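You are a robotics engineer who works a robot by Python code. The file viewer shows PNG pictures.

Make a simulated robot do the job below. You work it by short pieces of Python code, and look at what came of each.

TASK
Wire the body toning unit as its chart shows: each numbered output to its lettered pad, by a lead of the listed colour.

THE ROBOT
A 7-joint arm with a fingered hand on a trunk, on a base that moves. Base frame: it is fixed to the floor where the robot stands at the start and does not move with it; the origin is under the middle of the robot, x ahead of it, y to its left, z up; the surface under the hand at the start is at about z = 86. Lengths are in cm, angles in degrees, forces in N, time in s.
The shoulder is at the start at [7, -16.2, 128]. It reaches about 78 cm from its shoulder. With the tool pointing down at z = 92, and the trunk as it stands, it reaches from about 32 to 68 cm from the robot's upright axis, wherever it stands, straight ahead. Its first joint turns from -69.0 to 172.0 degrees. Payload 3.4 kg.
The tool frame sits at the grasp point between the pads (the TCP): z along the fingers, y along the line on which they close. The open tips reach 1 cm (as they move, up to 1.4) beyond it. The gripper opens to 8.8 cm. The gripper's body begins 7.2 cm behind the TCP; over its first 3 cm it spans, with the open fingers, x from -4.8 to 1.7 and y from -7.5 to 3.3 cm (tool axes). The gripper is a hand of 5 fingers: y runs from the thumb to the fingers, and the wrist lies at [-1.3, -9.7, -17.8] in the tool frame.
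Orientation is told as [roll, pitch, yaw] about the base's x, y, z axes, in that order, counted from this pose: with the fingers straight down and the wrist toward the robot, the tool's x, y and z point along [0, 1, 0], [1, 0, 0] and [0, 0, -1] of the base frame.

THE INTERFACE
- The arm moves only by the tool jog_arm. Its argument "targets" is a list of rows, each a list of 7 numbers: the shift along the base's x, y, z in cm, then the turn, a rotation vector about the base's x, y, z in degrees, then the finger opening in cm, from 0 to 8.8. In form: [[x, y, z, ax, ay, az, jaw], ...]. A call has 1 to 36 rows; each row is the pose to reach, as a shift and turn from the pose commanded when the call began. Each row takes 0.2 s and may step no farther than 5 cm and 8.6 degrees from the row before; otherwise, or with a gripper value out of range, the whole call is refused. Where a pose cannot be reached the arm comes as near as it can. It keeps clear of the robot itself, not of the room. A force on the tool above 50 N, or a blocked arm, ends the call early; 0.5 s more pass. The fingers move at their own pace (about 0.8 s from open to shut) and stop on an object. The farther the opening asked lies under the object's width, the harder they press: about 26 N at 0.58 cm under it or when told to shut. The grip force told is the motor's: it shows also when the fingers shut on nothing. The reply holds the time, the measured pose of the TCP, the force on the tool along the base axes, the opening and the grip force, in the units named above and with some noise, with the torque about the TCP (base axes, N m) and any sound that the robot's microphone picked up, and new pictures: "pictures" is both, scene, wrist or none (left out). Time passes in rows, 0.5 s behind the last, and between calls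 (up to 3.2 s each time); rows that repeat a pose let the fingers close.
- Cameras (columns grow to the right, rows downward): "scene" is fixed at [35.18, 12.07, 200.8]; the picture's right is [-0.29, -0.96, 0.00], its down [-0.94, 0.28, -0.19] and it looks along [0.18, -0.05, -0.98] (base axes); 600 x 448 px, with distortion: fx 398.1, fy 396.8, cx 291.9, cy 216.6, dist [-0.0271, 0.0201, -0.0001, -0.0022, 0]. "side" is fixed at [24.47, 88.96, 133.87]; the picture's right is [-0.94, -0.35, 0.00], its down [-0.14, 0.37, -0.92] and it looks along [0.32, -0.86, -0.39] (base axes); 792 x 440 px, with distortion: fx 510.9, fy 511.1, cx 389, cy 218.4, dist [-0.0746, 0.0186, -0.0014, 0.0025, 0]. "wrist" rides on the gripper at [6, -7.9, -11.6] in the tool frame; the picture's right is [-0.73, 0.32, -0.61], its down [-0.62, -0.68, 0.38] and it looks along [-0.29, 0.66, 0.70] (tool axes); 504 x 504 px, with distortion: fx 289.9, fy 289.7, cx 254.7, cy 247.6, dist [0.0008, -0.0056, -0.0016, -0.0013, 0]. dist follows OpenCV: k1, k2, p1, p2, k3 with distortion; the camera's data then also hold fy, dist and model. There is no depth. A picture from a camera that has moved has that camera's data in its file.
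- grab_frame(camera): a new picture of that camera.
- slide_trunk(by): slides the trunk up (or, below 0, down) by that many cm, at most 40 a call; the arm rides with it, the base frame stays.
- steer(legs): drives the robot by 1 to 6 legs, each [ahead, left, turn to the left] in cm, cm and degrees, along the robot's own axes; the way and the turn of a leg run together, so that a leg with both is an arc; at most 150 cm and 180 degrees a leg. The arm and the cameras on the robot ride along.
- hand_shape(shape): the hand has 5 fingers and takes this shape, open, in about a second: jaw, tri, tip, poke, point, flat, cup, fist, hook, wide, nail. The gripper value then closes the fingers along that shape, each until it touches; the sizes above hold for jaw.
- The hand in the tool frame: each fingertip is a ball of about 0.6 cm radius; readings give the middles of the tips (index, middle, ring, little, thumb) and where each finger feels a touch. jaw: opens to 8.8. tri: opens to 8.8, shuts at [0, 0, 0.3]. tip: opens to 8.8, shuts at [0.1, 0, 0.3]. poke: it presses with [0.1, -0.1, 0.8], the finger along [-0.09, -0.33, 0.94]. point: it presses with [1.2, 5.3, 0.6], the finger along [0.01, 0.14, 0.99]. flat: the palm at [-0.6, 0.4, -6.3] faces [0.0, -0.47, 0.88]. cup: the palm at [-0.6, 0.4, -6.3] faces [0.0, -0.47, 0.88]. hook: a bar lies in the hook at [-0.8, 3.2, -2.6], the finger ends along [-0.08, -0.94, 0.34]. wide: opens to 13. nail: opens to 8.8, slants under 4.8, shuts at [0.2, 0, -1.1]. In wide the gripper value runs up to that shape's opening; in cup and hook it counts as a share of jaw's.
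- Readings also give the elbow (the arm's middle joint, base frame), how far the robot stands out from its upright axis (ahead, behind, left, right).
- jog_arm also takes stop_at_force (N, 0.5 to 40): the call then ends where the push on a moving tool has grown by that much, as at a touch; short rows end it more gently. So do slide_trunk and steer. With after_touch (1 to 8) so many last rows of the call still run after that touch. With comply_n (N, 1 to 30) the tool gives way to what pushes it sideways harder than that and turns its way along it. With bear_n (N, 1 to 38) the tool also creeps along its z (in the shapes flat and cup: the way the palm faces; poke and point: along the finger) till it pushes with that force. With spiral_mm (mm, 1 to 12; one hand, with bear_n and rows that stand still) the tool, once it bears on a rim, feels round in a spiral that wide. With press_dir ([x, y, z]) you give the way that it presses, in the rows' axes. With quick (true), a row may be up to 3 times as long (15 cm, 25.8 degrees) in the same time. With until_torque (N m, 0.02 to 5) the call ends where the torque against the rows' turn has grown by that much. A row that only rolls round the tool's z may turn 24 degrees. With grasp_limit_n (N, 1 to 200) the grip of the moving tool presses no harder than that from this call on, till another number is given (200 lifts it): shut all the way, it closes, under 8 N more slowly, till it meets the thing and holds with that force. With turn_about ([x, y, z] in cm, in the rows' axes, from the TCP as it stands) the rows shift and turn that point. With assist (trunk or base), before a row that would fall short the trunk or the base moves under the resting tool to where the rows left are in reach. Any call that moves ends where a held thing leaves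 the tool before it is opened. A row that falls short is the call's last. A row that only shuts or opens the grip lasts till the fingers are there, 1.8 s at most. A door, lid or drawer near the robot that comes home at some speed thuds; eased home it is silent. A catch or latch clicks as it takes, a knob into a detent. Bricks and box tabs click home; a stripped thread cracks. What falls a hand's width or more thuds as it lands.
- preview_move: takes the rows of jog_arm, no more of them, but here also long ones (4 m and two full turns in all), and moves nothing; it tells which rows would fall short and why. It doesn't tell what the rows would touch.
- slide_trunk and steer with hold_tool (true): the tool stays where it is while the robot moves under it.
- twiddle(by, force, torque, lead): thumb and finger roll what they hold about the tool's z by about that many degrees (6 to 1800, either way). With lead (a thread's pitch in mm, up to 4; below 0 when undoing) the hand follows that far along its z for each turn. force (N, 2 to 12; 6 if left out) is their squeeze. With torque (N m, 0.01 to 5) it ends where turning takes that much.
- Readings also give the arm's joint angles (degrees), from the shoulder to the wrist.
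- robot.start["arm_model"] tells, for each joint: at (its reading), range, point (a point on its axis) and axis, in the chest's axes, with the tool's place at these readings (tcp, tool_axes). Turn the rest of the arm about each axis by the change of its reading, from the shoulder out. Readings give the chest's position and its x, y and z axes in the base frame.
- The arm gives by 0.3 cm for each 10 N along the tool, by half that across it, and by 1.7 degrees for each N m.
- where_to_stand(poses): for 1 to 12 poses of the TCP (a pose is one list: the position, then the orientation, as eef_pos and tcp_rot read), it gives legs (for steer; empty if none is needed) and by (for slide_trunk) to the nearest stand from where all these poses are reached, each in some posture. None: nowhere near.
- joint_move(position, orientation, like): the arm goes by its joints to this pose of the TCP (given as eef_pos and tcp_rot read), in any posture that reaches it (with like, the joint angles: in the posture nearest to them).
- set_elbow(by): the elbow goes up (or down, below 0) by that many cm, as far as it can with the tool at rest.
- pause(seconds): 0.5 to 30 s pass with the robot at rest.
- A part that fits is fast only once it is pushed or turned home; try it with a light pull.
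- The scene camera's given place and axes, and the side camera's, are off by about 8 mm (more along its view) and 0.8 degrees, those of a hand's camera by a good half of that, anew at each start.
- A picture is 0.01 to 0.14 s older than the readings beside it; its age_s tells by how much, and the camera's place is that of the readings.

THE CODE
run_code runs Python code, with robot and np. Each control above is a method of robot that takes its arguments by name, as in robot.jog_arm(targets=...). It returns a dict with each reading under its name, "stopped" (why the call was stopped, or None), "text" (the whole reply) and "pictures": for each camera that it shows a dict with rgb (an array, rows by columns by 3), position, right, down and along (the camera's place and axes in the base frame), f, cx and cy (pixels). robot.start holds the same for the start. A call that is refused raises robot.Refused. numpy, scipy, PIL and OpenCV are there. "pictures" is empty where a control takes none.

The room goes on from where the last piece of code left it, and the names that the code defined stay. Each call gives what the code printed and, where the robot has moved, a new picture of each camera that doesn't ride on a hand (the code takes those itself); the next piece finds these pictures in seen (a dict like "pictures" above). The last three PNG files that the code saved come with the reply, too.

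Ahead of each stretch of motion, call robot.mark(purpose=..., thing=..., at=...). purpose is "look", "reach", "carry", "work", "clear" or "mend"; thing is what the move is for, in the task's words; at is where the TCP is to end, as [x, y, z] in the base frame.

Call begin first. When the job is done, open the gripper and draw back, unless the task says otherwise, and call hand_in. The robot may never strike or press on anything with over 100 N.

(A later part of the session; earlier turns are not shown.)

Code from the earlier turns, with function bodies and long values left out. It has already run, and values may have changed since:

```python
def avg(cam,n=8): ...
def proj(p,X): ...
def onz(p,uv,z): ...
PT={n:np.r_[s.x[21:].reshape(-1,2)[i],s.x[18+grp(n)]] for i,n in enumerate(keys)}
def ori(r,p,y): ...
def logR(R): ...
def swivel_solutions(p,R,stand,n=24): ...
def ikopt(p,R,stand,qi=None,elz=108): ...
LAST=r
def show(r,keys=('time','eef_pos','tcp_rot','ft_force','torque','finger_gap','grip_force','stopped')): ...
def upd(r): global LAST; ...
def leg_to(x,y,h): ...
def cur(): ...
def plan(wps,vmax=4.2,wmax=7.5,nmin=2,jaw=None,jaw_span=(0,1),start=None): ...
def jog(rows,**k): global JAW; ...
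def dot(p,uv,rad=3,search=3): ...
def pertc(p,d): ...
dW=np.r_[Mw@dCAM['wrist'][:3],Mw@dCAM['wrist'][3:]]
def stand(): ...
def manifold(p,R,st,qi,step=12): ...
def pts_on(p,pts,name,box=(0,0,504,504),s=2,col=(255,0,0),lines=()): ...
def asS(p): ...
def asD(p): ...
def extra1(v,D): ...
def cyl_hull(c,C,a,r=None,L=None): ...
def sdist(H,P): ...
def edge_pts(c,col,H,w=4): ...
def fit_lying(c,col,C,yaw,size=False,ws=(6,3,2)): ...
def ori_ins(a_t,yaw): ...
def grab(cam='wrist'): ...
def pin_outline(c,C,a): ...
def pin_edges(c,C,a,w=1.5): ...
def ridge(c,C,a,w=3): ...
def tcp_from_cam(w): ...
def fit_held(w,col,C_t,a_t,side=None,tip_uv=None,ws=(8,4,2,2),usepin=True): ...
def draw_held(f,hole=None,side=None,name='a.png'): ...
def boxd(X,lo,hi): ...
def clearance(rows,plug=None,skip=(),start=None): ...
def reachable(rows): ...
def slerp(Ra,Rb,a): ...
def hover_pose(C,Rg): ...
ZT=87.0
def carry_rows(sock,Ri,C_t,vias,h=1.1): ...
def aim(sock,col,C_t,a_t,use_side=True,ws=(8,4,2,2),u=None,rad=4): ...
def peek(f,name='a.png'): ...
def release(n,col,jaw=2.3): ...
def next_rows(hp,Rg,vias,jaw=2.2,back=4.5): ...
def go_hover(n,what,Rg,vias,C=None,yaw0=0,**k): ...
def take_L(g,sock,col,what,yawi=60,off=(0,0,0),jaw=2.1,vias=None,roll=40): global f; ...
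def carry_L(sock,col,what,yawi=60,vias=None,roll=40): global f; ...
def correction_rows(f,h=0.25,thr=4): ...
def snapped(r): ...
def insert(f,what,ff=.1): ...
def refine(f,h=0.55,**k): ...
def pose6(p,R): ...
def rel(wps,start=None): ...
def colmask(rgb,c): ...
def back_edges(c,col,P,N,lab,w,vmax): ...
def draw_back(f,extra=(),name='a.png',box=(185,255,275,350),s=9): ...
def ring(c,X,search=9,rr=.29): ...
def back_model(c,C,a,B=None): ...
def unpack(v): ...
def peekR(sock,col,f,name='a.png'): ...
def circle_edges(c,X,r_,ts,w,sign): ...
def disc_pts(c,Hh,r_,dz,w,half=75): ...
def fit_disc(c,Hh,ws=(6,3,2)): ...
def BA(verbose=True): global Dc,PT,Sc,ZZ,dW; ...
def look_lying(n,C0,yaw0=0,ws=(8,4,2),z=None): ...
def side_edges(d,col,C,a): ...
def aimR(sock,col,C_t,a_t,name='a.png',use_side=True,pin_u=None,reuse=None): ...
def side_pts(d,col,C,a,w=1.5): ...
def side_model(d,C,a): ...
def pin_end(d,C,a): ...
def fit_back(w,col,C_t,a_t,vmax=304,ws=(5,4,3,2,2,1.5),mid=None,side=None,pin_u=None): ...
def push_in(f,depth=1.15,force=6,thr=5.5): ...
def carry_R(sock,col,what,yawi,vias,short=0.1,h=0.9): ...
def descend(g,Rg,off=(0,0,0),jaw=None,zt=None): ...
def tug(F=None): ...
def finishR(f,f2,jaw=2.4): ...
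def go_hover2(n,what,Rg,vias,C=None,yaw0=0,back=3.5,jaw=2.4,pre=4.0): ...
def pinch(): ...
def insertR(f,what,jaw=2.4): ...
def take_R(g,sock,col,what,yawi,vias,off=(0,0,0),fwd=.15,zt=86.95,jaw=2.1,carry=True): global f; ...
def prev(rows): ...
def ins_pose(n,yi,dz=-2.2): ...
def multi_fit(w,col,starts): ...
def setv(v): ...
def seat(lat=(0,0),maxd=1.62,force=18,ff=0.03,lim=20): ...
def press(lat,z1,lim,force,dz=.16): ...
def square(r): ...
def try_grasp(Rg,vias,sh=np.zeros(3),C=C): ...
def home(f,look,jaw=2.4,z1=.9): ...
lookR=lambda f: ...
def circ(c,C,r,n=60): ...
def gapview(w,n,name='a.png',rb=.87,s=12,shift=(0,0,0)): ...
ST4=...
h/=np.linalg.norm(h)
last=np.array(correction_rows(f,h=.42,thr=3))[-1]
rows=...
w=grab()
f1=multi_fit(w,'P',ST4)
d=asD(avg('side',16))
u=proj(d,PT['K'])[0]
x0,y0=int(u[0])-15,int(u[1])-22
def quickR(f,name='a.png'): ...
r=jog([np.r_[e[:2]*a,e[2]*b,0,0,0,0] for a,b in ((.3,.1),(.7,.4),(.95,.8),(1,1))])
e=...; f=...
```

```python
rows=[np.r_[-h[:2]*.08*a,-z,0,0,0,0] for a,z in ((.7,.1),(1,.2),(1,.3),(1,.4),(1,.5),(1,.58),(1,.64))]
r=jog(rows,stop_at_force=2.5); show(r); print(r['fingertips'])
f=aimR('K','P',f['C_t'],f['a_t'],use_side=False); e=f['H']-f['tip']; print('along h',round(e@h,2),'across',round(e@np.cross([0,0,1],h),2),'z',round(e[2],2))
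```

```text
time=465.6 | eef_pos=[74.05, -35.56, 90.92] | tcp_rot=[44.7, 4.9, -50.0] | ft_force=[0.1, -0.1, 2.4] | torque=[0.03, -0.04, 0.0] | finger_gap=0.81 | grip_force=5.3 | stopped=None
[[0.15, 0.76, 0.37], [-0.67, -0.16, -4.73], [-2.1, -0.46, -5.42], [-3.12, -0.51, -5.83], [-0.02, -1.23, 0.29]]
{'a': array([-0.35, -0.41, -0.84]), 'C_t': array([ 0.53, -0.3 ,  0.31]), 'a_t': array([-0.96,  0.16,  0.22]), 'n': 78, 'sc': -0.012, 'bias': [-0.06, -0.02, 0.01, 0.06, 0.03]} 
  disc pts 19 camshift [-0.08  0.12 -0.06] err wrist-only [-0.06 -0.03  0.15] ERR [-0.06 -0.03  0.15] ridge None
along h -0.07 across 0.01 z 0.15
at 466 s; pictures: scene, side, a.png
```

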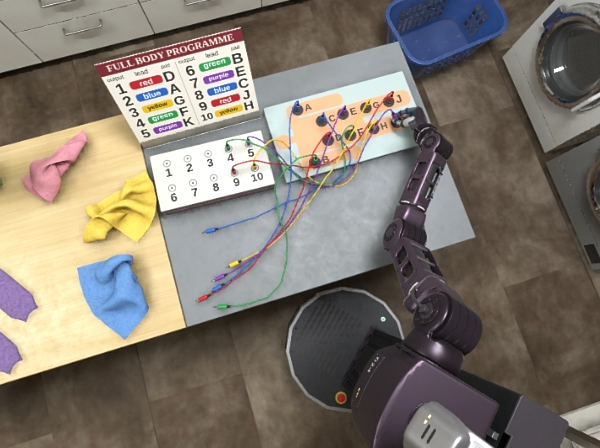

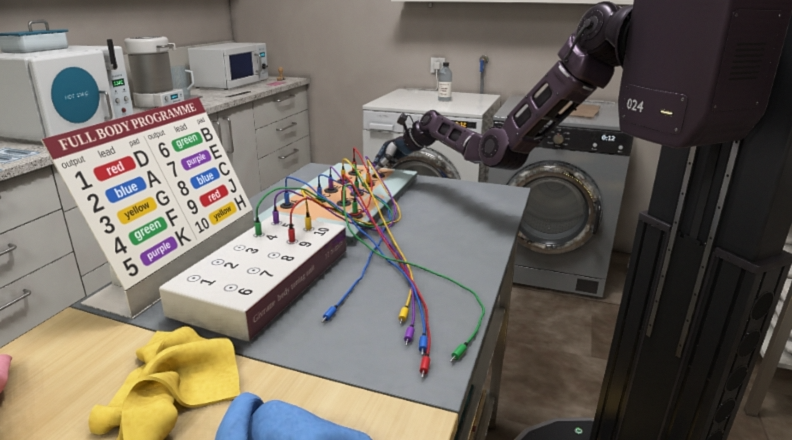

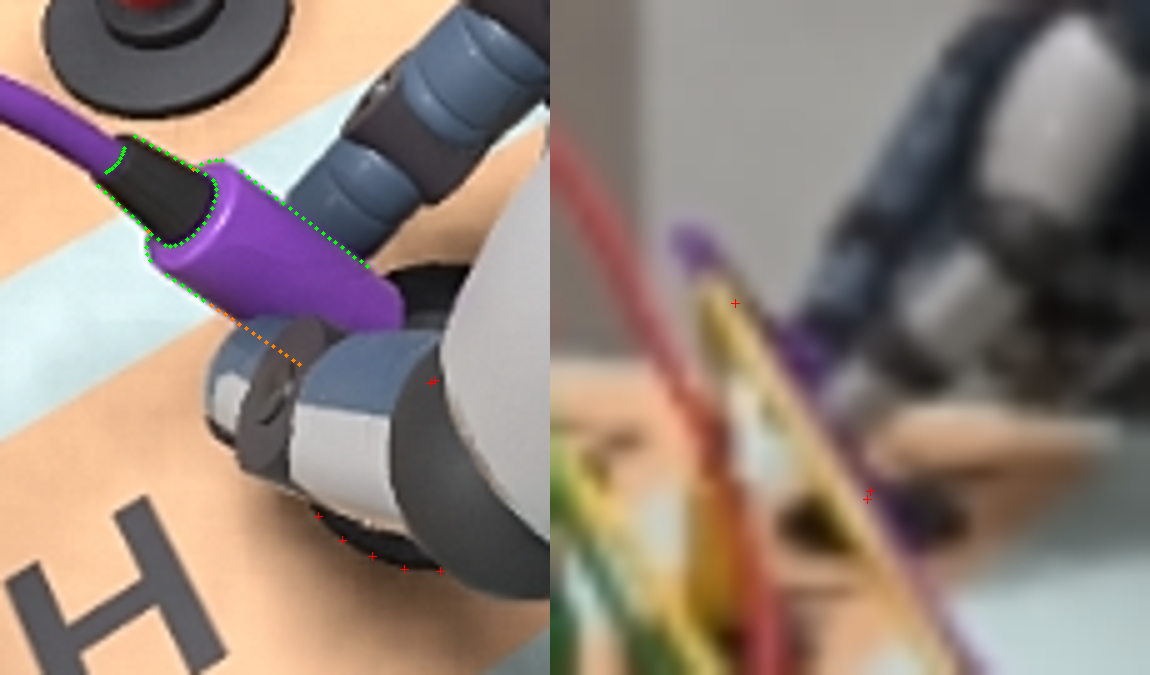

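```python
D=np.array([-.82,-.92]); rows=[]
for k in (.12,.3,.5,.7,.87,1,1):
    sn=.54*(1-k); rows.append(np.r_[D*k,1.98*(np.sqrt(1-sn*sn)-.84)+.03-.16*k*k,0,0,0,0])
print(np.round(rows,2)[:,:3])
r=jog(rows,stop_at_force=5); show(r); print(r['fingertips'])
setv(304); f=aimR('K','P',np.array([.42,-.2,.05]),np.array([-.7,.08,.71]),use_side=False); print(f['C']-PT['K'])
```

```text
[[-0.1  -0.11  0.11]
 [-0.25 -0.28  0.19]
 [-0.41 -0.46  0.23]
 [-0.57 -0.64  0.24]
 [-0.71 -0.8   0.22]
 [-0.82 -0.92  0.19]
 [-0.82 -0.92  0.19]]
time=468.0 | eef_pos=[73.4, -36.4, 91.04] | tcp_rot=[44.7, 5.0, -50.0] | ft_force=[-0.3, -0.2, 0.3] | torque=[-0.01, 0.0, 0.01] | finger_gap=0.77 | grip_force=5.2 | stopped=None
[[0.17, 0.69, 0.31], [-0.72, -0.18, -4.86], [-2.09, -0.37, -5.54], [-3.09, -0.49, -5.96], [0.0, -1.13, 0.15]]
{'a': array([-0.03, -0.06, -1.  ]), 'C_t': array([ 0.54, -0.32,  0.18]), 'a_t': array([-0.74,  0.11,  0.66]), 'n': 61, 'sc': 0.005, 'bias': [0.07, 0.04, -0.01, -0.04, 1.36]} 
  disc pts 30 camshift [-0.04 -0.   -0.02] err wrist-only [-0.07  0.03  0.24] ERR [-0.07  0.03  0.24] ridge None
[0.16 0.14 2.38]
at 468 s; pictures: scene, side, a.png
```

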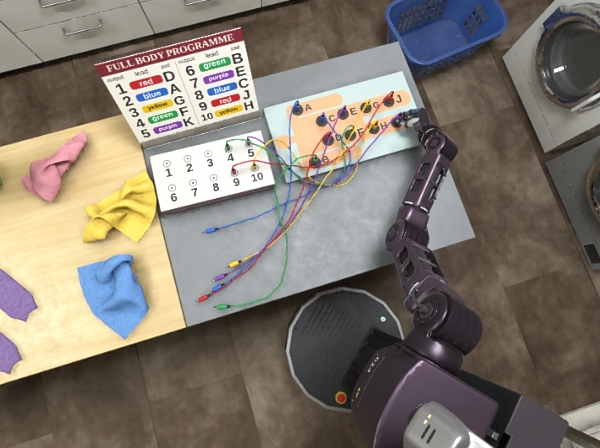

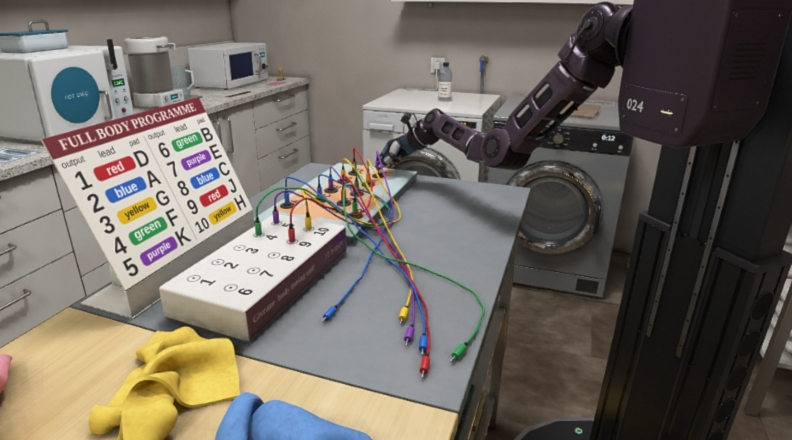

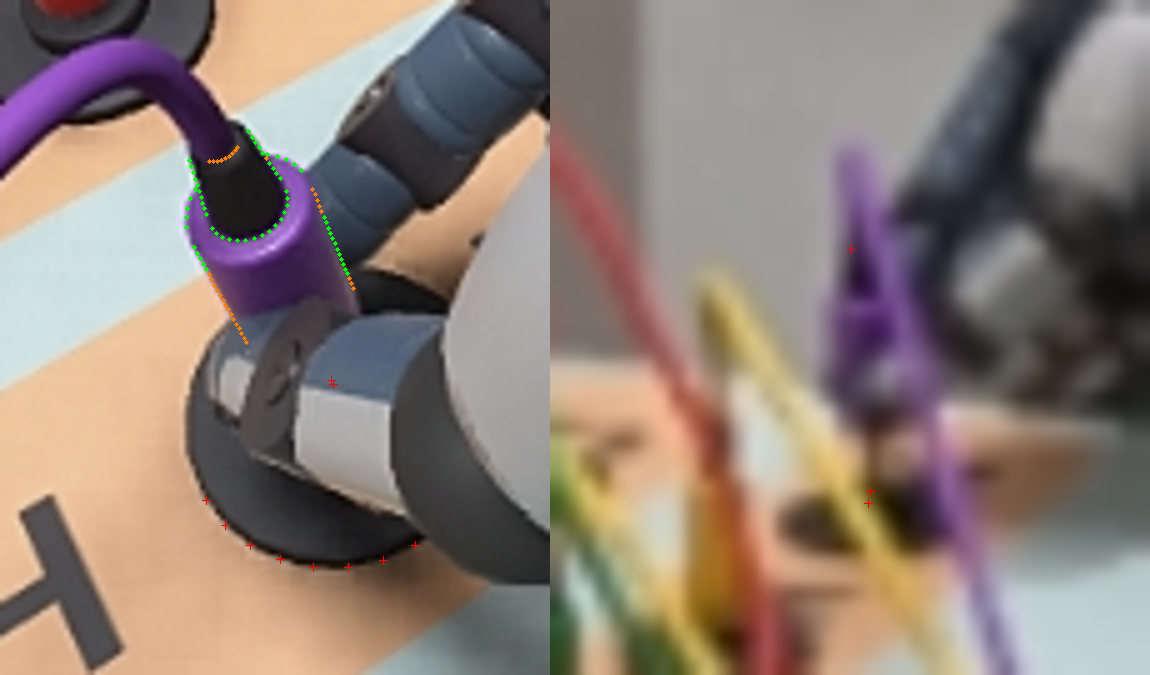

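```python
lat=np.array([-.09,-.12]); rows=[np.r_[lat*a,-z,0,0,0,0] for a,z in ((.6,.05),(1,.15),(1,.27),(1,.4),(1,.52),(1,.64))]
r=jog(rows,stop_at_force=4,grasp_limit_n=8); show(r); print(r['fingertips'],r.get('touch'))
f=lookR(f); print(f['C']-PT['K'],f['C_t']@[.7,0,.71])
```

```text
time=469.8 | eef_pos=[73.27, -36.68, 90.52] | tcp_rot=[44.7, 4.9, -50.0] | ft_force=[-0.2, 0.5, 3.0] | torque=[0.01, 0.0, 0.03] | finger_gap=0.87 | grip_force=7.8 | stopped=None
[[0.12, 0.57, 0.37], [-0.71, -0.21, -4.78], [-2.12, -0.44, -5.26], [-3.15, -0.57, -5.78], [0.1, -1.11, 0.19]] [[0.15, 0.26, 0.28], None, None, None, [0.18, -0.96, 0.26]]
{'a': array([ 0.06,  0.  , -1.  ]), 'C_t': array([ 0.64, -0.3 ,  0.07]), 'a_t': array([-0.67,  0.12,  0.73]), 'n': 63, 'sc': 0.01, 'bias': [0.08, 0.03, -0.05, 0.04, 0.81]} 
  disc pts 29 camshift [ 0.03 -0.05  0.02] err wrist-only [-0.1   0.07  0.42] ERR [-0.1   0.07  0.42] ridge None
[-0.04 -0.07  2.21] 0.49733545720093975
at 470 s; pictures: scene, side, a.png
```

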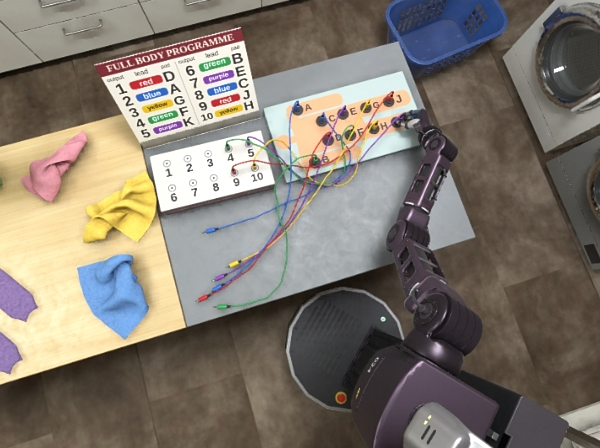

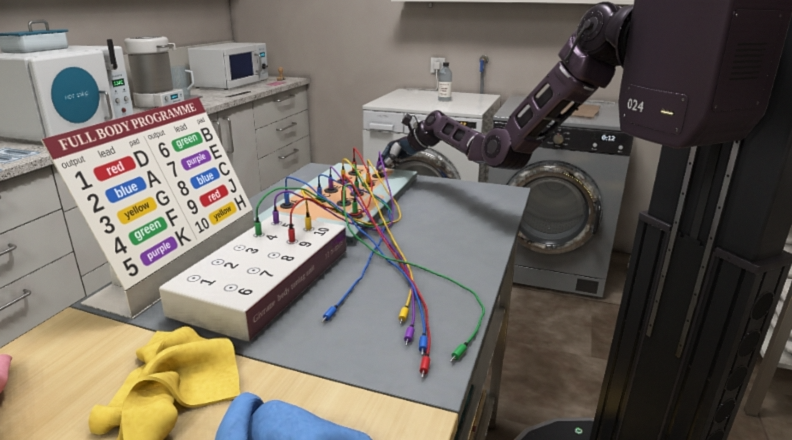

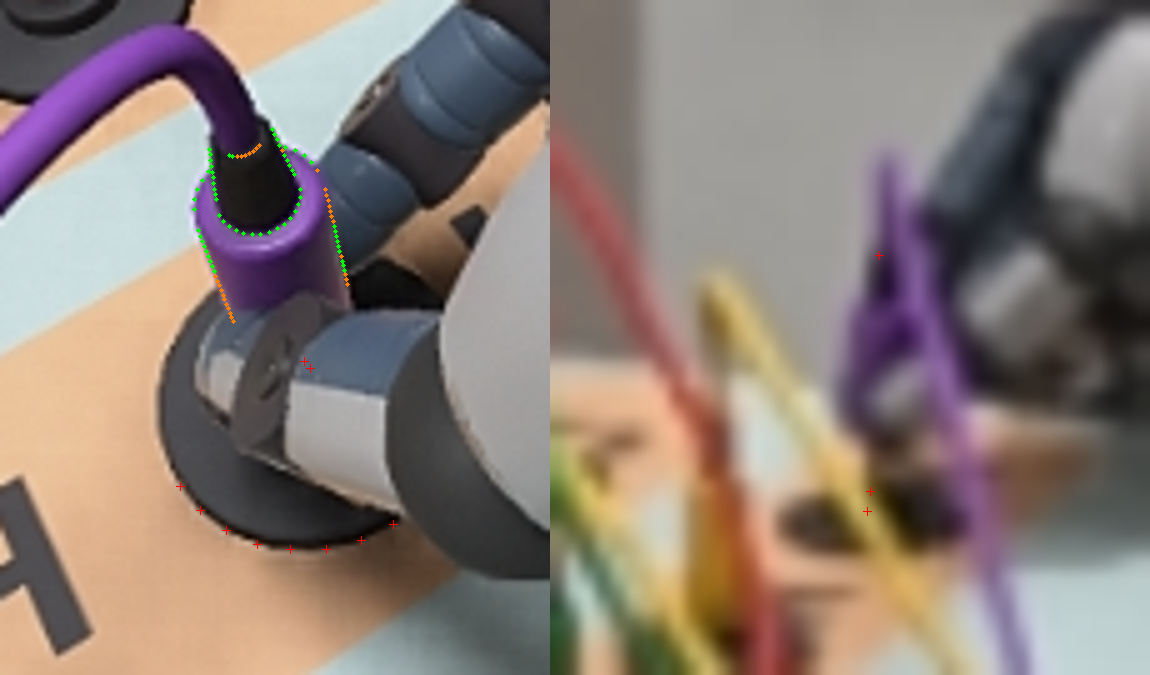

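```python
r=seat((.1,.03),maxd=.9,force=9,ff=.08,lim=22)
f=lookR(f); print(f['C']-PT['K'],f['C_t']@[.7,0,.71])
```

```text
time=471.6 | eef_pos=[73.31, -36.62, 90.14] | tcp_rot=[45.0, 4.8, -50.2] | ft_force=[-0.4, -0.5, 8.5] | torque=[0.06, -0.03, -0.04] | finger_gap=0.52 | grip_force=21.7 | stopped=None
heard None [0.15, 0.49, 0.25] [0.15, -1.07, 0.21]
{'a': array([-0.  ,  0.01, -1.  ]), 'C_t': array([ 0.73, -0.27,  0.01]), 'a_t': array([-0.7 ,  0.07,  0.71]), 'n': 72, 'sc': 0.004, 'bias': [0.02, 0.11, -0.01, -0.07, 1.46]} 
  disc pts 30 camshift [-0.08  0.12 -0.06] err wrist-only [-0.1   0.05  0.97] ERR [-0.1   0.05  0.97] ridge None
[ 0.11 -0.08  1.66] 0.5171957672391478
at 472 s; pictures: scene, side, a.png
```

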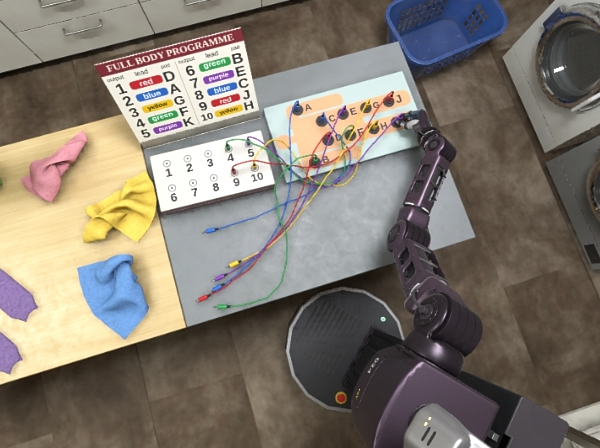

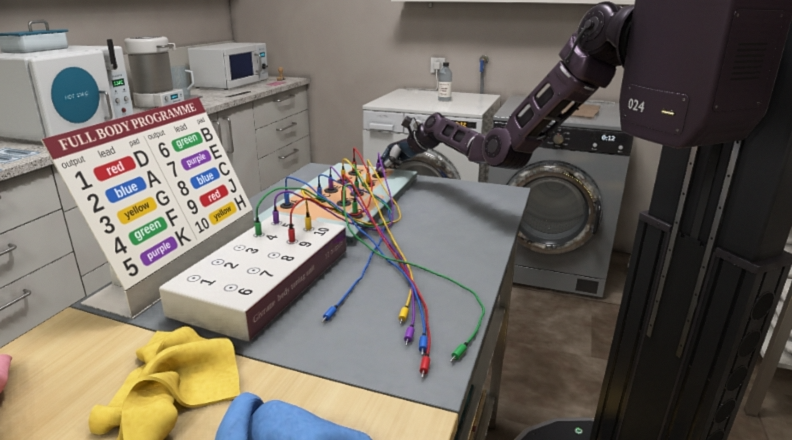

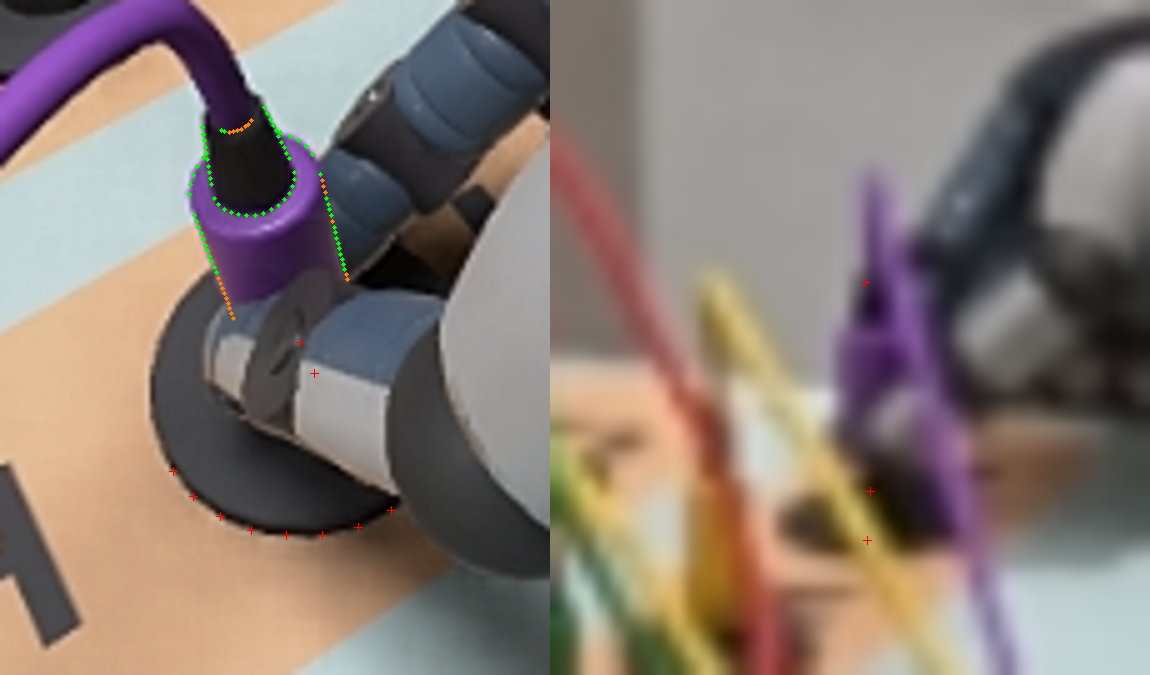

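```python
r=press(h[:2]*.05,1.0,24,13,.16)
if snapped(r) and tug(): release('K','P',2.4)
f=lookR(f); print(f['C']-PT['K'])
```

```text
time=473.1 | eef_pos=[73.29, -36.76, 89.66] | tcp_rot=[45.2, 4.5, -50.1] | ft_force=[-2.9, 2.0, 17.6] | torque=[0.09, 0.0, 0.07] | finger_gap=0.48 | grip_force=24.0 | stopped=None
heard snap [0.17, 0.53, 0.32] [0.32, -0.99, 0.27]
pull [1.6, -1.41, -3.29] rise 0.25 None
time=475.7 | eef_pos=[73.32, -36.47, 90.22] | tcp_rot=[44.7, 5.0, -50.1] | ft_force=[-0.1, -0.1, 0.0] | torque=[0.01, 0.02, -0.01] | finger_gap=2.56 | grip_force=0.0 | stopped=None
{'a': array([ 0.  , -0.05, -1.  ]), 'C_t': array([ 0.4 , -0.2 ,  0.31]), 'a_t': array([-0.72,  0.12,  0.69]), 'n': 67, 'sc': 0.013, 'bias': [0.07, 0.03, -0.04, -0.02, 1.61]} 
  disc pts 12 camshift [0.26 0.01 0.13] err wrist-only [-0.4   0.23  1.23] ERR [-0.4   0.23  1.23] ridge None
[ 0.4  -0.11  1.4 ]
at 476 s; pictures: scene, side, a.png
```

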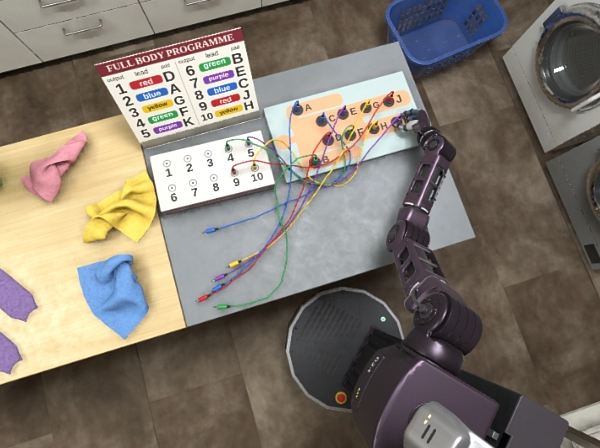

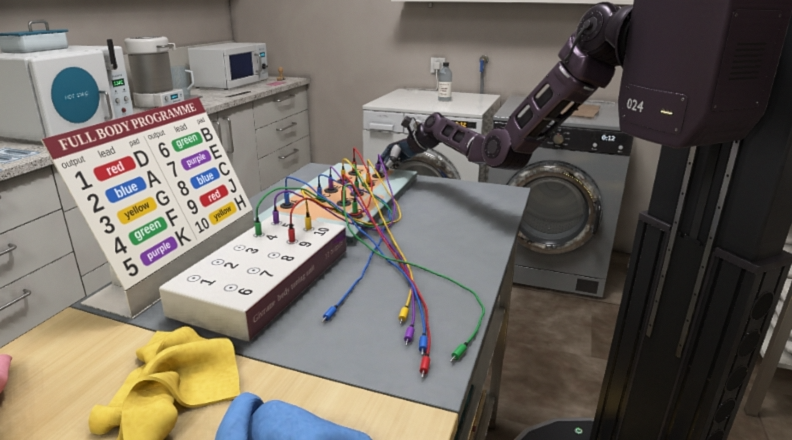

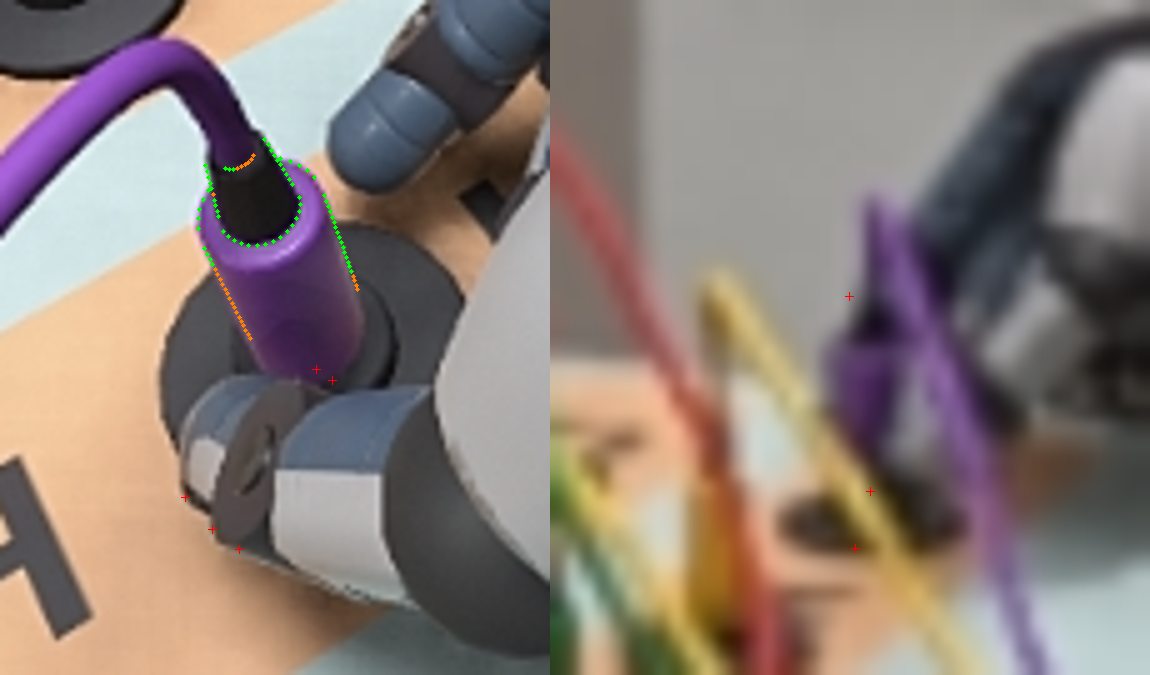

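```python
s=asS(avg('scene',12))
pts_on(s,[],'a.png',(150,90,370,330),5)
pts_on(s,[],'b.png',(185,215,275,325),10);
```

```text
at 476 s; pictures: a.png, b.png
```

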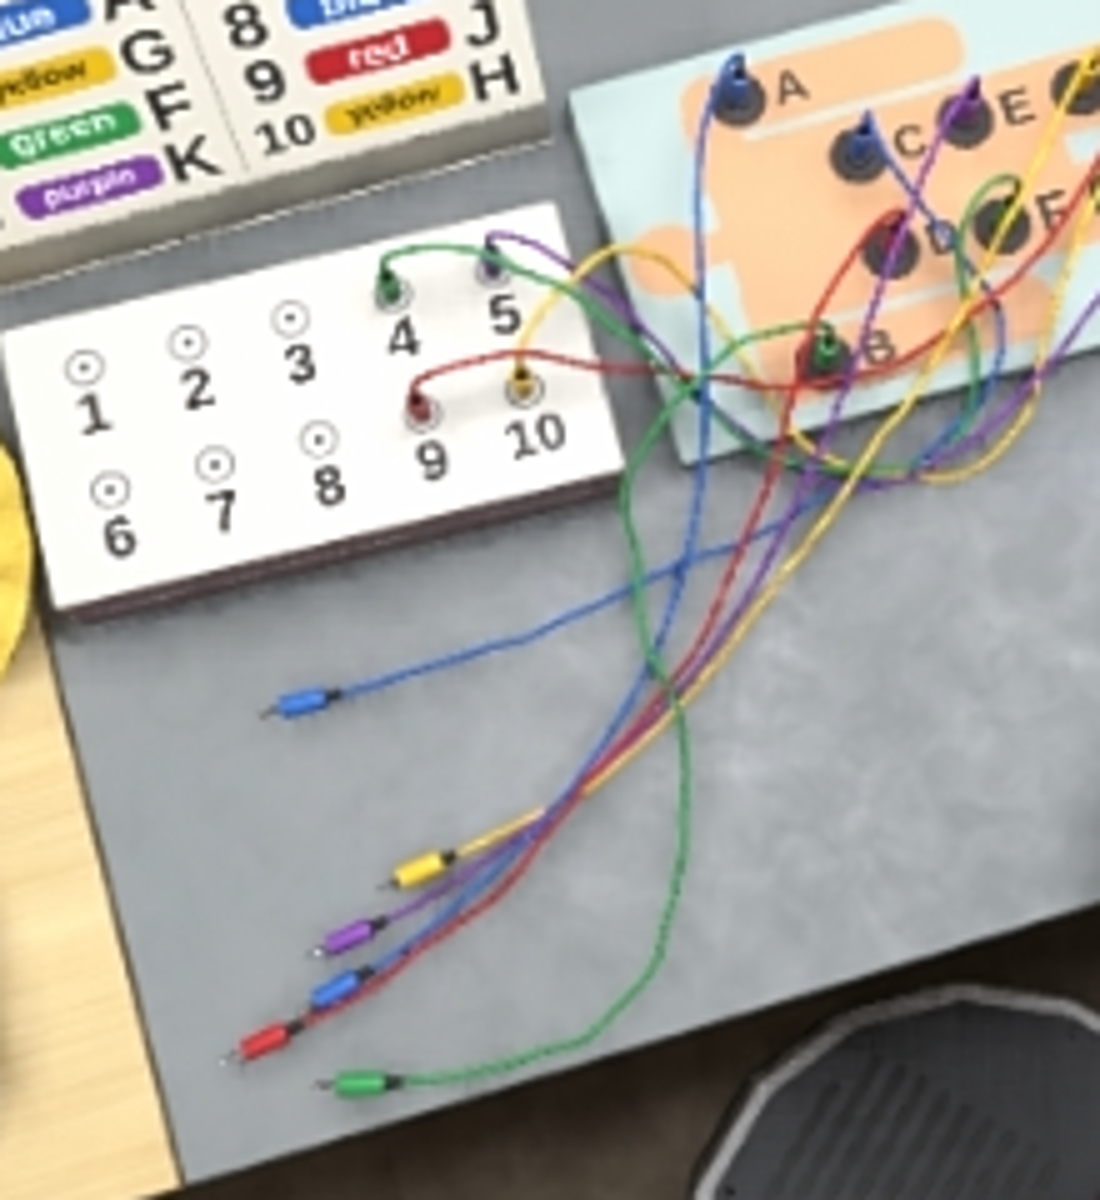

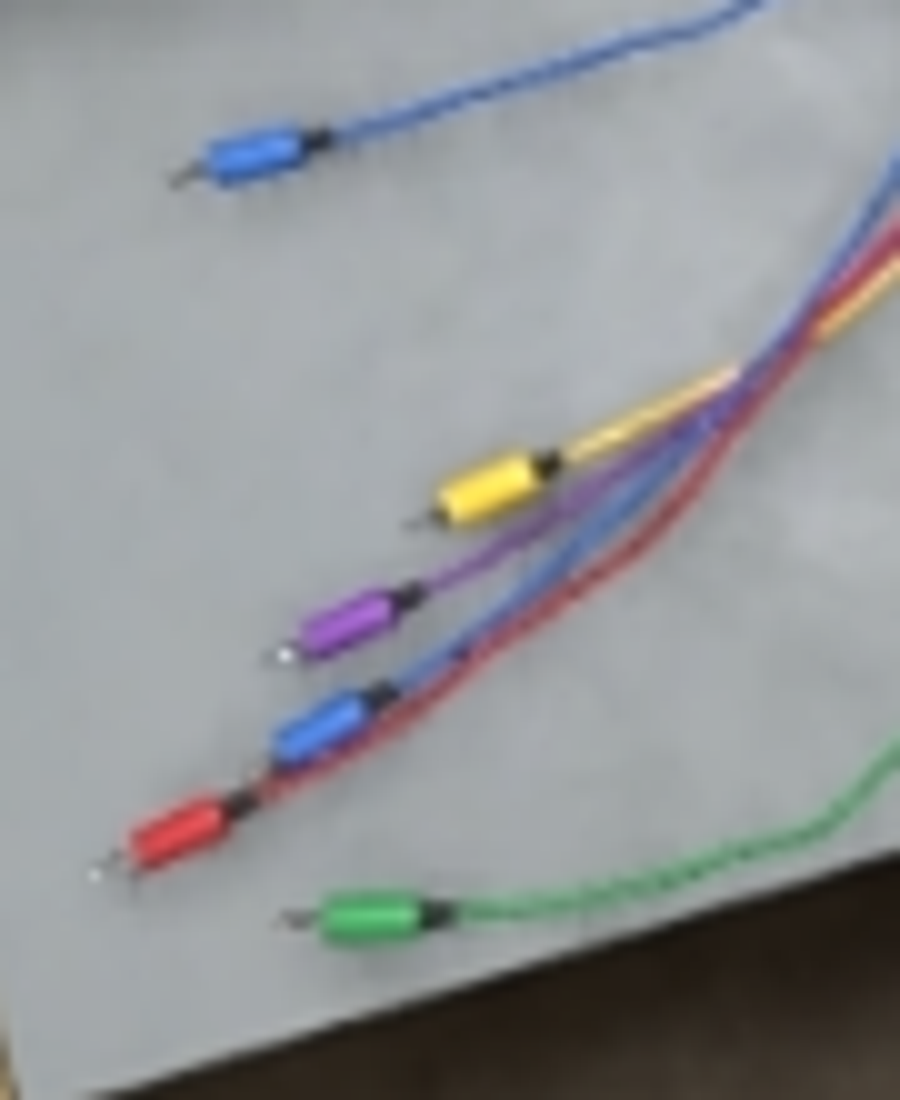

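```python
def fitL(s,guess,show_=True):
    L=[];out={}
    for n,(u,yw) in guess.items():
        C0=onz(s,np.array([u],float),86.63)[0] if len(u)==2 else np.array(u)
        f1=fit_lying(s,n[0],C0,yw,ws=(3,2,1.5))
        if f1: print(n,f1[0],round(f1[1],1),f1[5]); L.append(f1[3]); out[n]=(f1[0].copy(),float(f1[1]))
    if show_: pts_on(s,[],'b.png',(185,205,285,325),9,lines=L)
    return out
LP=fitL(s,{'B1L':((210.1,230.1),0),'Y2L':((233.2,263.4),7),'P2L':((219.3,276.8),9),'B2L':((216.5,287.3),12),'R2L':((202.3,297.8),9),'G2L':((221.6,306.2),-15)})
aL=np.array([np.cos(np.radians(39)),0,np.sin(np.radians(39))]); CL=np.array([.08,-.15,.28])
p,R=cur()
for by in (14,18,22,26):
    sh=np.array([0,by+7.0,0]); res=[]
    for n,so in [('Y2L','3'),('B1L','8'),('B2L','2'),('P2L','7'),('R2L','1'),('G2L','6')]:
        C,yw=LP[n]; Rg=ori(40,0,yw); pg=np.r_[C[:2],86.9]-sh; Ri=ori_ins(aL,60); pi=PT[so]+[0,0,.3]-Ri@CL-sh
        w0=[(np.array([58,-20,102.]),slerp(R,Rg,.8)),(hover_pose(C,Rg)-sh+[0,0,3],Rg),(pg,Rg)]
        a=prev(plan(w0,vmax=8,wmax=14))
        b=prev(plan(w0+[(pg+[5,-5,10],slerp(Rg,Ri,.2)),(pi+[-10,3,8],slerp(Rg,Ri,.65)),(pi+[0,0,4],Ri),(pi,Ri)],vmax=8,wmax=14))
        res.append((n,a[:70],so,b[:90]))
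    print(by); [print('   ',x) for x in res]
```

```text
B1L [57.54 27.11 86.63] -2.3 25
Y2L [46.17 23.12 86.63] 4.3 22
P2L [43.67 27.99 86.63] 6.9 27
B2L [41.03 29.49 86.63] 11.3 22
R2L [39.39 34.08 86.63] 8.5 27
G2L [35.56 29.53 86.63] -15.6 27
14
    ('Y2L', 'ok', '3', 'ok')
    ('B1L', 'ok', '8', 'ok')
    ('B2L', 'ok', '2', 'ok')
    ('P2L', 'ok', '7', 'ok')
    ('R2L', 'would fall short: row 8 (row 8: joint 4 at its end (1 is at the should', '1', 'would fall short: row 8 (row 8: joint 4 at its end (1 is at the shoulder); short by 2.0 cm')
    ('G2L', 'would fall short: row 6, 7, 8, 9, 10, 11 (row 6: joint 4 at its end (1', '6', 'would fall short: row 6, 7, 8, 9, 10, 11, 12, 13, 14 (row 6: joint 4 at its end (1 is at t')
18
    ('Y2L', 'ok', '3', 'ok')
    ('B1L', 'ok', '8', 'ok')
    ('B2L', 'ok', '2', 'ok')
    ('P2L', 'ok', '7', 'ok')
    ('R2L', 'would fall short: row 8 (row 8: joint 4 at its end (1 is at the should', '1', 'would fall short: row 8 (row 8: joint 4 at its end (1 is at the shoulder); short by 4.1 cm')
    ('G2L', 'would fall short: row 6, 7, 8, 9, 10 (row 6: joint 4 at its end (1 is ', '6', 'would fall short: row 6, 7, 8, 9, 10, 11, 12, 13, 14 (row 6: joint 4 at its end (1 is at t')
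22
    ('Y2L', 'ok', '3', 'ok')
    ('B1L', 'ok', '8', 'ok')
    ('B2L', 'ok', '2', 'ok')
    ('P2L', 'ok', '7', 'ok')
    ('R2L', 'would fall short: row 8 (row 8: joint 4 at its end (1 is at the should', '1', 'ok')
    ('G2L', 'would fall short: row 6, 7, 8, 9, 10 (row 6: joint 4 at its end (1 is ', '6', 'would fall short: row 6, 7, 8, 9, 10, 11, 12, 13, 14 (row 6: joint 4 at its end (1 is at t')
26
    ('Y2L', 'ok', '3', 'ok')
    ('B1L', 'ok', '8', 'ok')
    ('B2L', 'ok', '2', 'ok')
    ('P2L', 'ok', '7', 'ok')
    ('R2L', 'ok', '1', 'ok')
    ('G2L', 'would fall short: row 6, 7, 8, 9 (row 6: joint 4 at its end (1 is at t', '6', 'would fall short: row 6, 7, 8, 9, 10, 11, 12, 13, 14 (row 6: joint 4 at its end (1 is at t')
at 476 s; pictures: scene, side, b.png
```

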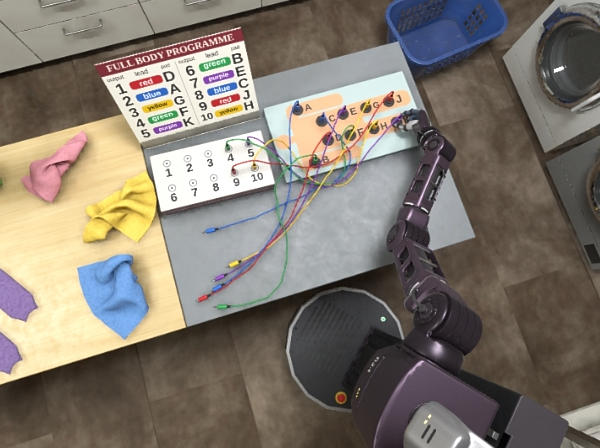

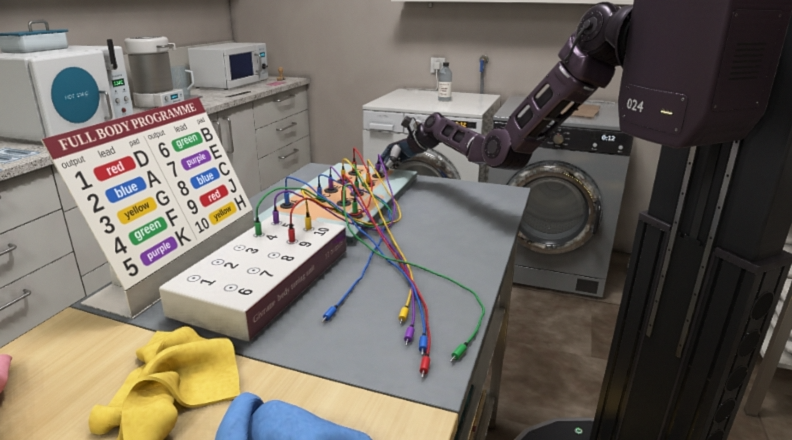

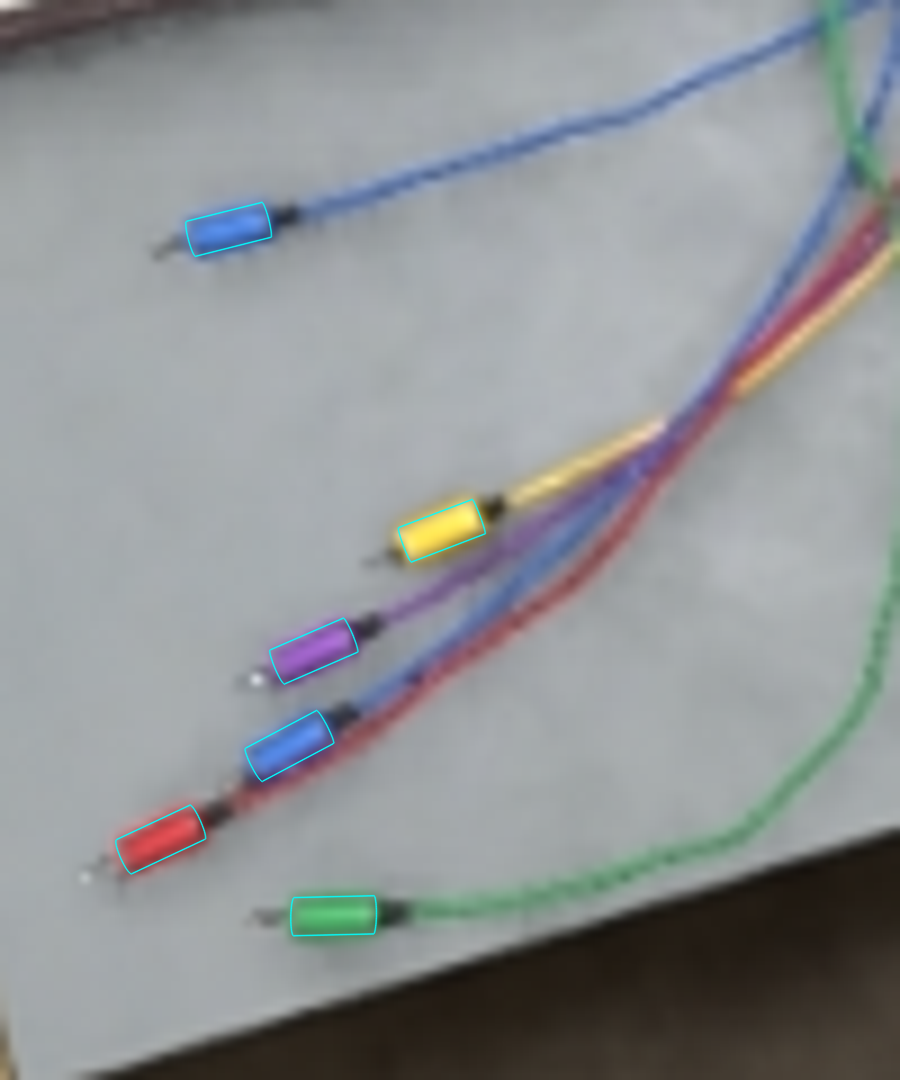

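```python
def cyc(n,so,sh,yi=60,roll=40):
    C,yw=LP[n]; Rg=ori(roll,0,yw); pg=np.r_[C[:2],86.9]-sh; Ri=ori_ins(aL,yi); pi=PT[so]+[0,0,.3]-Ri@CL-sh
    w0=[(np.array([58,-20,102.]),slerp(R,Rg,.8)),(hover_pose(C,Rg)-sh+[0,0,2],Rg),(pg,Rg)]
    a=prev(plan(w0,vmax=6,wmax=12))
    b=prev(plan([(pi+[-12,0,8],slerp(R,Ri,.65)),(pi+[0,0,4],Ri),(pi,Ri)],vmax=6,wmax=12))
    return ('+' if a=='ok' else '-')+('+' if b=='ok' else '-')
for bx,by,dz in [(3.8,18,3),(3.8,18,6),(3.8,22,3),(3.8,22,6),(3.8,26,4),(1,22,0),(1,22,3),(0,26,2),(-2,22,0)]:
    sh=np.array([bx-3.83,by+7.0,dz])
    print((bx,by,dz),[n+so+cyc(n,so,sh) for n,so in [('Y2L','3'),('B1L','8'),('B2L','2'),('P2L','7'),('R2L','1'),('G2L','6')]])
```

```text
(3.8, 18, 3) ['Y2L3++', 'B1L8++', 'B2L2++', 'P2L7++', 'R2L1++', 'G2L6-+']
(3.8, 18, 6) ['Y2L3++', 'B1L8++', 'B2L2++', 'P2L7++', 'R2L1++', 'G2L6-+']
(3.8, 22, 3) ['Y2L3++', 'B1L8++', 'B2L2++', 'P2L7++', 'R2L1++', 'G2L6-+']
(3.8, 22, 6) ['Y2L3++', 'B1L8++', 'B2L2++', 'P2L7++', 'R2L1++', 'G2L6-+']
(3.8, 26, 4) ['Y2L3++', 'B1L8++', 'B2L2++', 'P2L7++', 'R2L1++', 'G2L6-+']
(1, 22, 0) ['Y2L3++', 'B1L8++', 'B2L2++', 'P2L7++', 'R2L1++', 'G2L6-+']
(1, 22, 3) ['Y2L3++', 'B1L8++', 'B2L2++', 'P2L7++', 'R2L1++', 'G2L6-+']
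(0, 26, 2) ['Y2L3++', 'B1L8++', 'B2L2++', 'P2L7++', 'R2L1++', 'G2L6-+']
(-2, 22, 0) ['Y2L3++', 'B1L8++', 'B2L2++', 'P2L7++', 'R2L1++', 'G2L6-+']
at 476 s; pictures: scene, side
```

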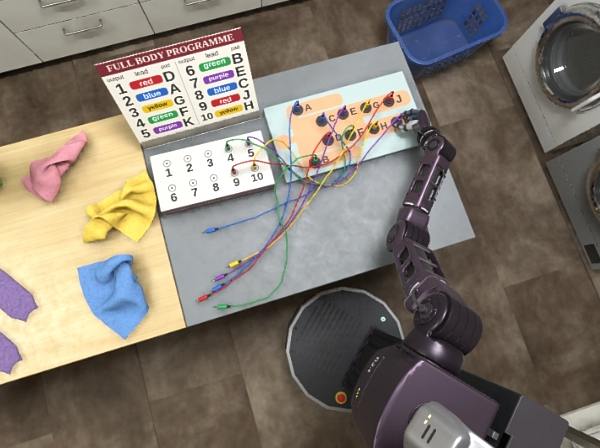

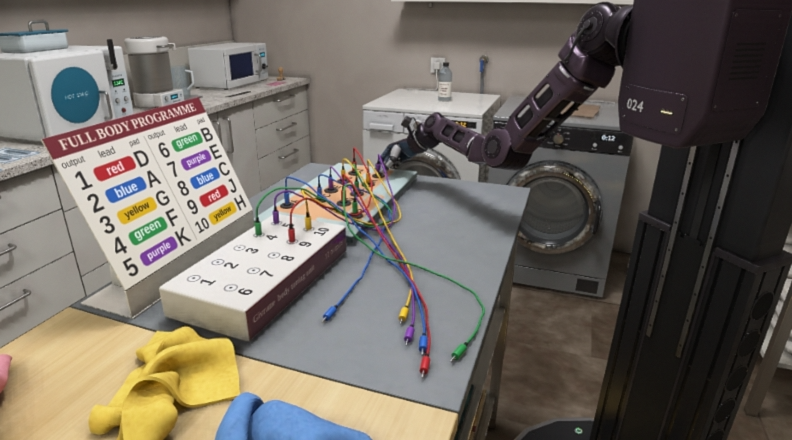

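```python
p,R=cur(); C,yw=LP['Y2L']; Rg=ori(40,0,yw)
robot.mark(purpose='reach',thing='yellow lead plug for output 3',at=(C+[0,0,.4]).round(1).tolist())
rows=plan([(p-R[:,2]*3.5+[0,0,.5],R),(np.array([64,-37,98.5]),slerp(R,Rg,.2)),(np.array([55,-22,100.]),slerp(R,Rg,.75))])
print(len(rows),clearance(rows[2:]))
if reachable(rows):
    r=jog(rows); show(r); print(r['joint angles'],r['elbow'])
    if not r['stopped']:
        r=upd(robot.steer(legs=[leg_to(.5,19,42.5)])); show(r); print(r['robot x, y, heading'])
        if not r['stopped']:
            p,R=cur(); hp=hover_pose(C,Rg)
            rows=plan([(hp+[0,0,4]-np.r_[Rg[:2,2],0]*2,slerp(R,Rg,.9)),(hp,Rg)],jaw=2.1); print(clearance(rows))
            if reachable(rows):
                r=jog(rows); show(r); print(r['joint angles'],r['elbow']); g=look_lying('Y2L',C,yw)
```

```text
10 {}
time=478.7 | eef_pos=[54.96, -22.13, 99.79] | tcp_rot=[41.8, 0.4, -9.1] | ft_force=[-0.5, 0.0, -0.3] | torque=[-0.02, 0.0, 0.03] | finger_gap=2.63 | grip_force=0.0 | stopped=None
[-31.6, 19.6, 62.7, 120.0, 64.9, -66.6, 28.5] [18.55, -33.08, 103.33]
time=481.0 | eef_pos=[51.29, 4.49, 99.77] | tcp_rot=[41.6, 0.5, -8.6] | ft_force=[0.6, -0.2, 0.0] | torque=[0.0, -0.01, -0.02] | finger_gap=2.63 | grip_force=0.0 | stopped=None
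[0.03, 18.52, 42.7]
{}
time=482.7 | eef_pos=[45.79, 21.54, 89.54] | tcp_rot=[40.2, -0.1, 4.4] | ft_force=[0.3, -0.8, 0.5] | torque=[0.02, -0.01, 0.0] | finger_gap=1.98 | grip_force=0.0 | stopped=None
[-28.5, 12.7, 27.5, 121.1, 41.9, -49.5, 30.8] [13.34, -2.07, 100.81]
Y2L at [46.22 23.27 86.63] yaw 7.4 inliers 88 expected [46.17 23.12 86.63]
at 483 s; pictures: scene, side, a.png
```

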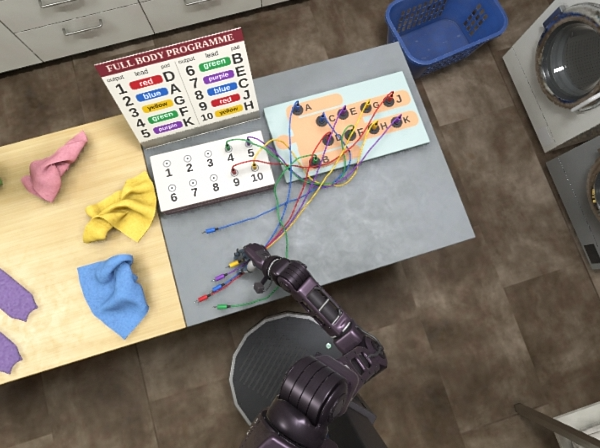

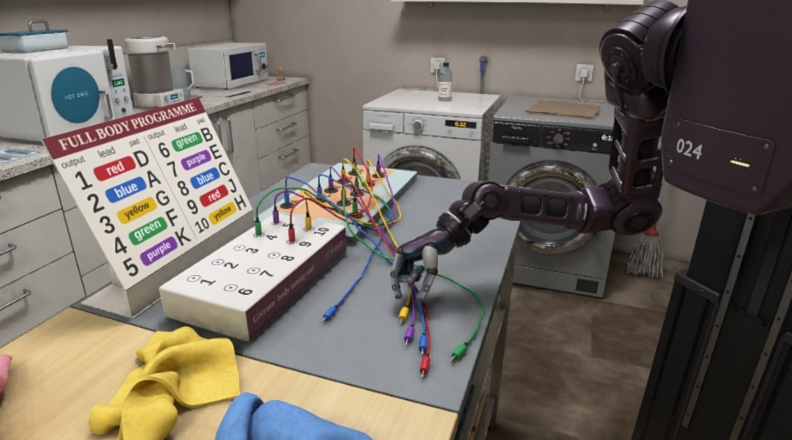

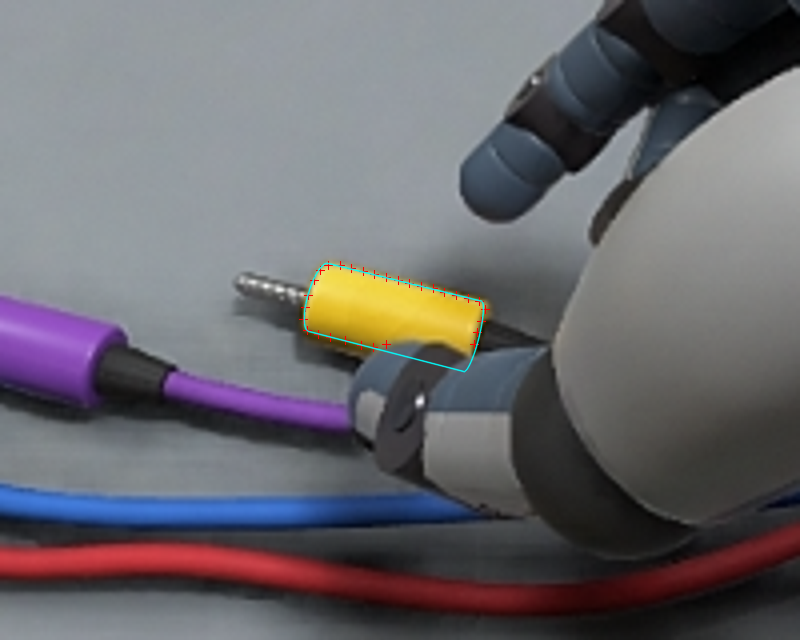

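```python
c=pertc(g['w'],dW); u=proj(c,LP['Y2L'][0])[0]; x0,y0=int(u[0])-100,int(u[1])-80
uv=np.array([(180,385),(260,405),(340,416),(300,508),(420,508),(400,585)])/4+[x0,y0]-.375
Rg=ori(40,0,g['yaw'])
for z in (86.2,86.45):
    X=onz(c,uv,z)-g['C']; print(z,np.c_[X@Rg[:,1],X@np.cross([0,0,1],Rg[:,1])].round(2).tolist())
pts_on(g['w'],[],'a.png',(0,0,504,504),2); print(ZT)
```

```text
86.2 [[-1.73, 2.78], [-1.7, 1.5], [-1.54, 0.31], [-2.95, 0.32], [-2.51, -1.27], [-3.54, -1.35]]
86.45 [[-1.84, 2.67], [-1.81, 1.41], [-1.65, 0.23], [-3.04, 0.25], [-2.6, -1.32], [-3.62, -1.4]]
87.0
at 483 s; pictures: a.png
```

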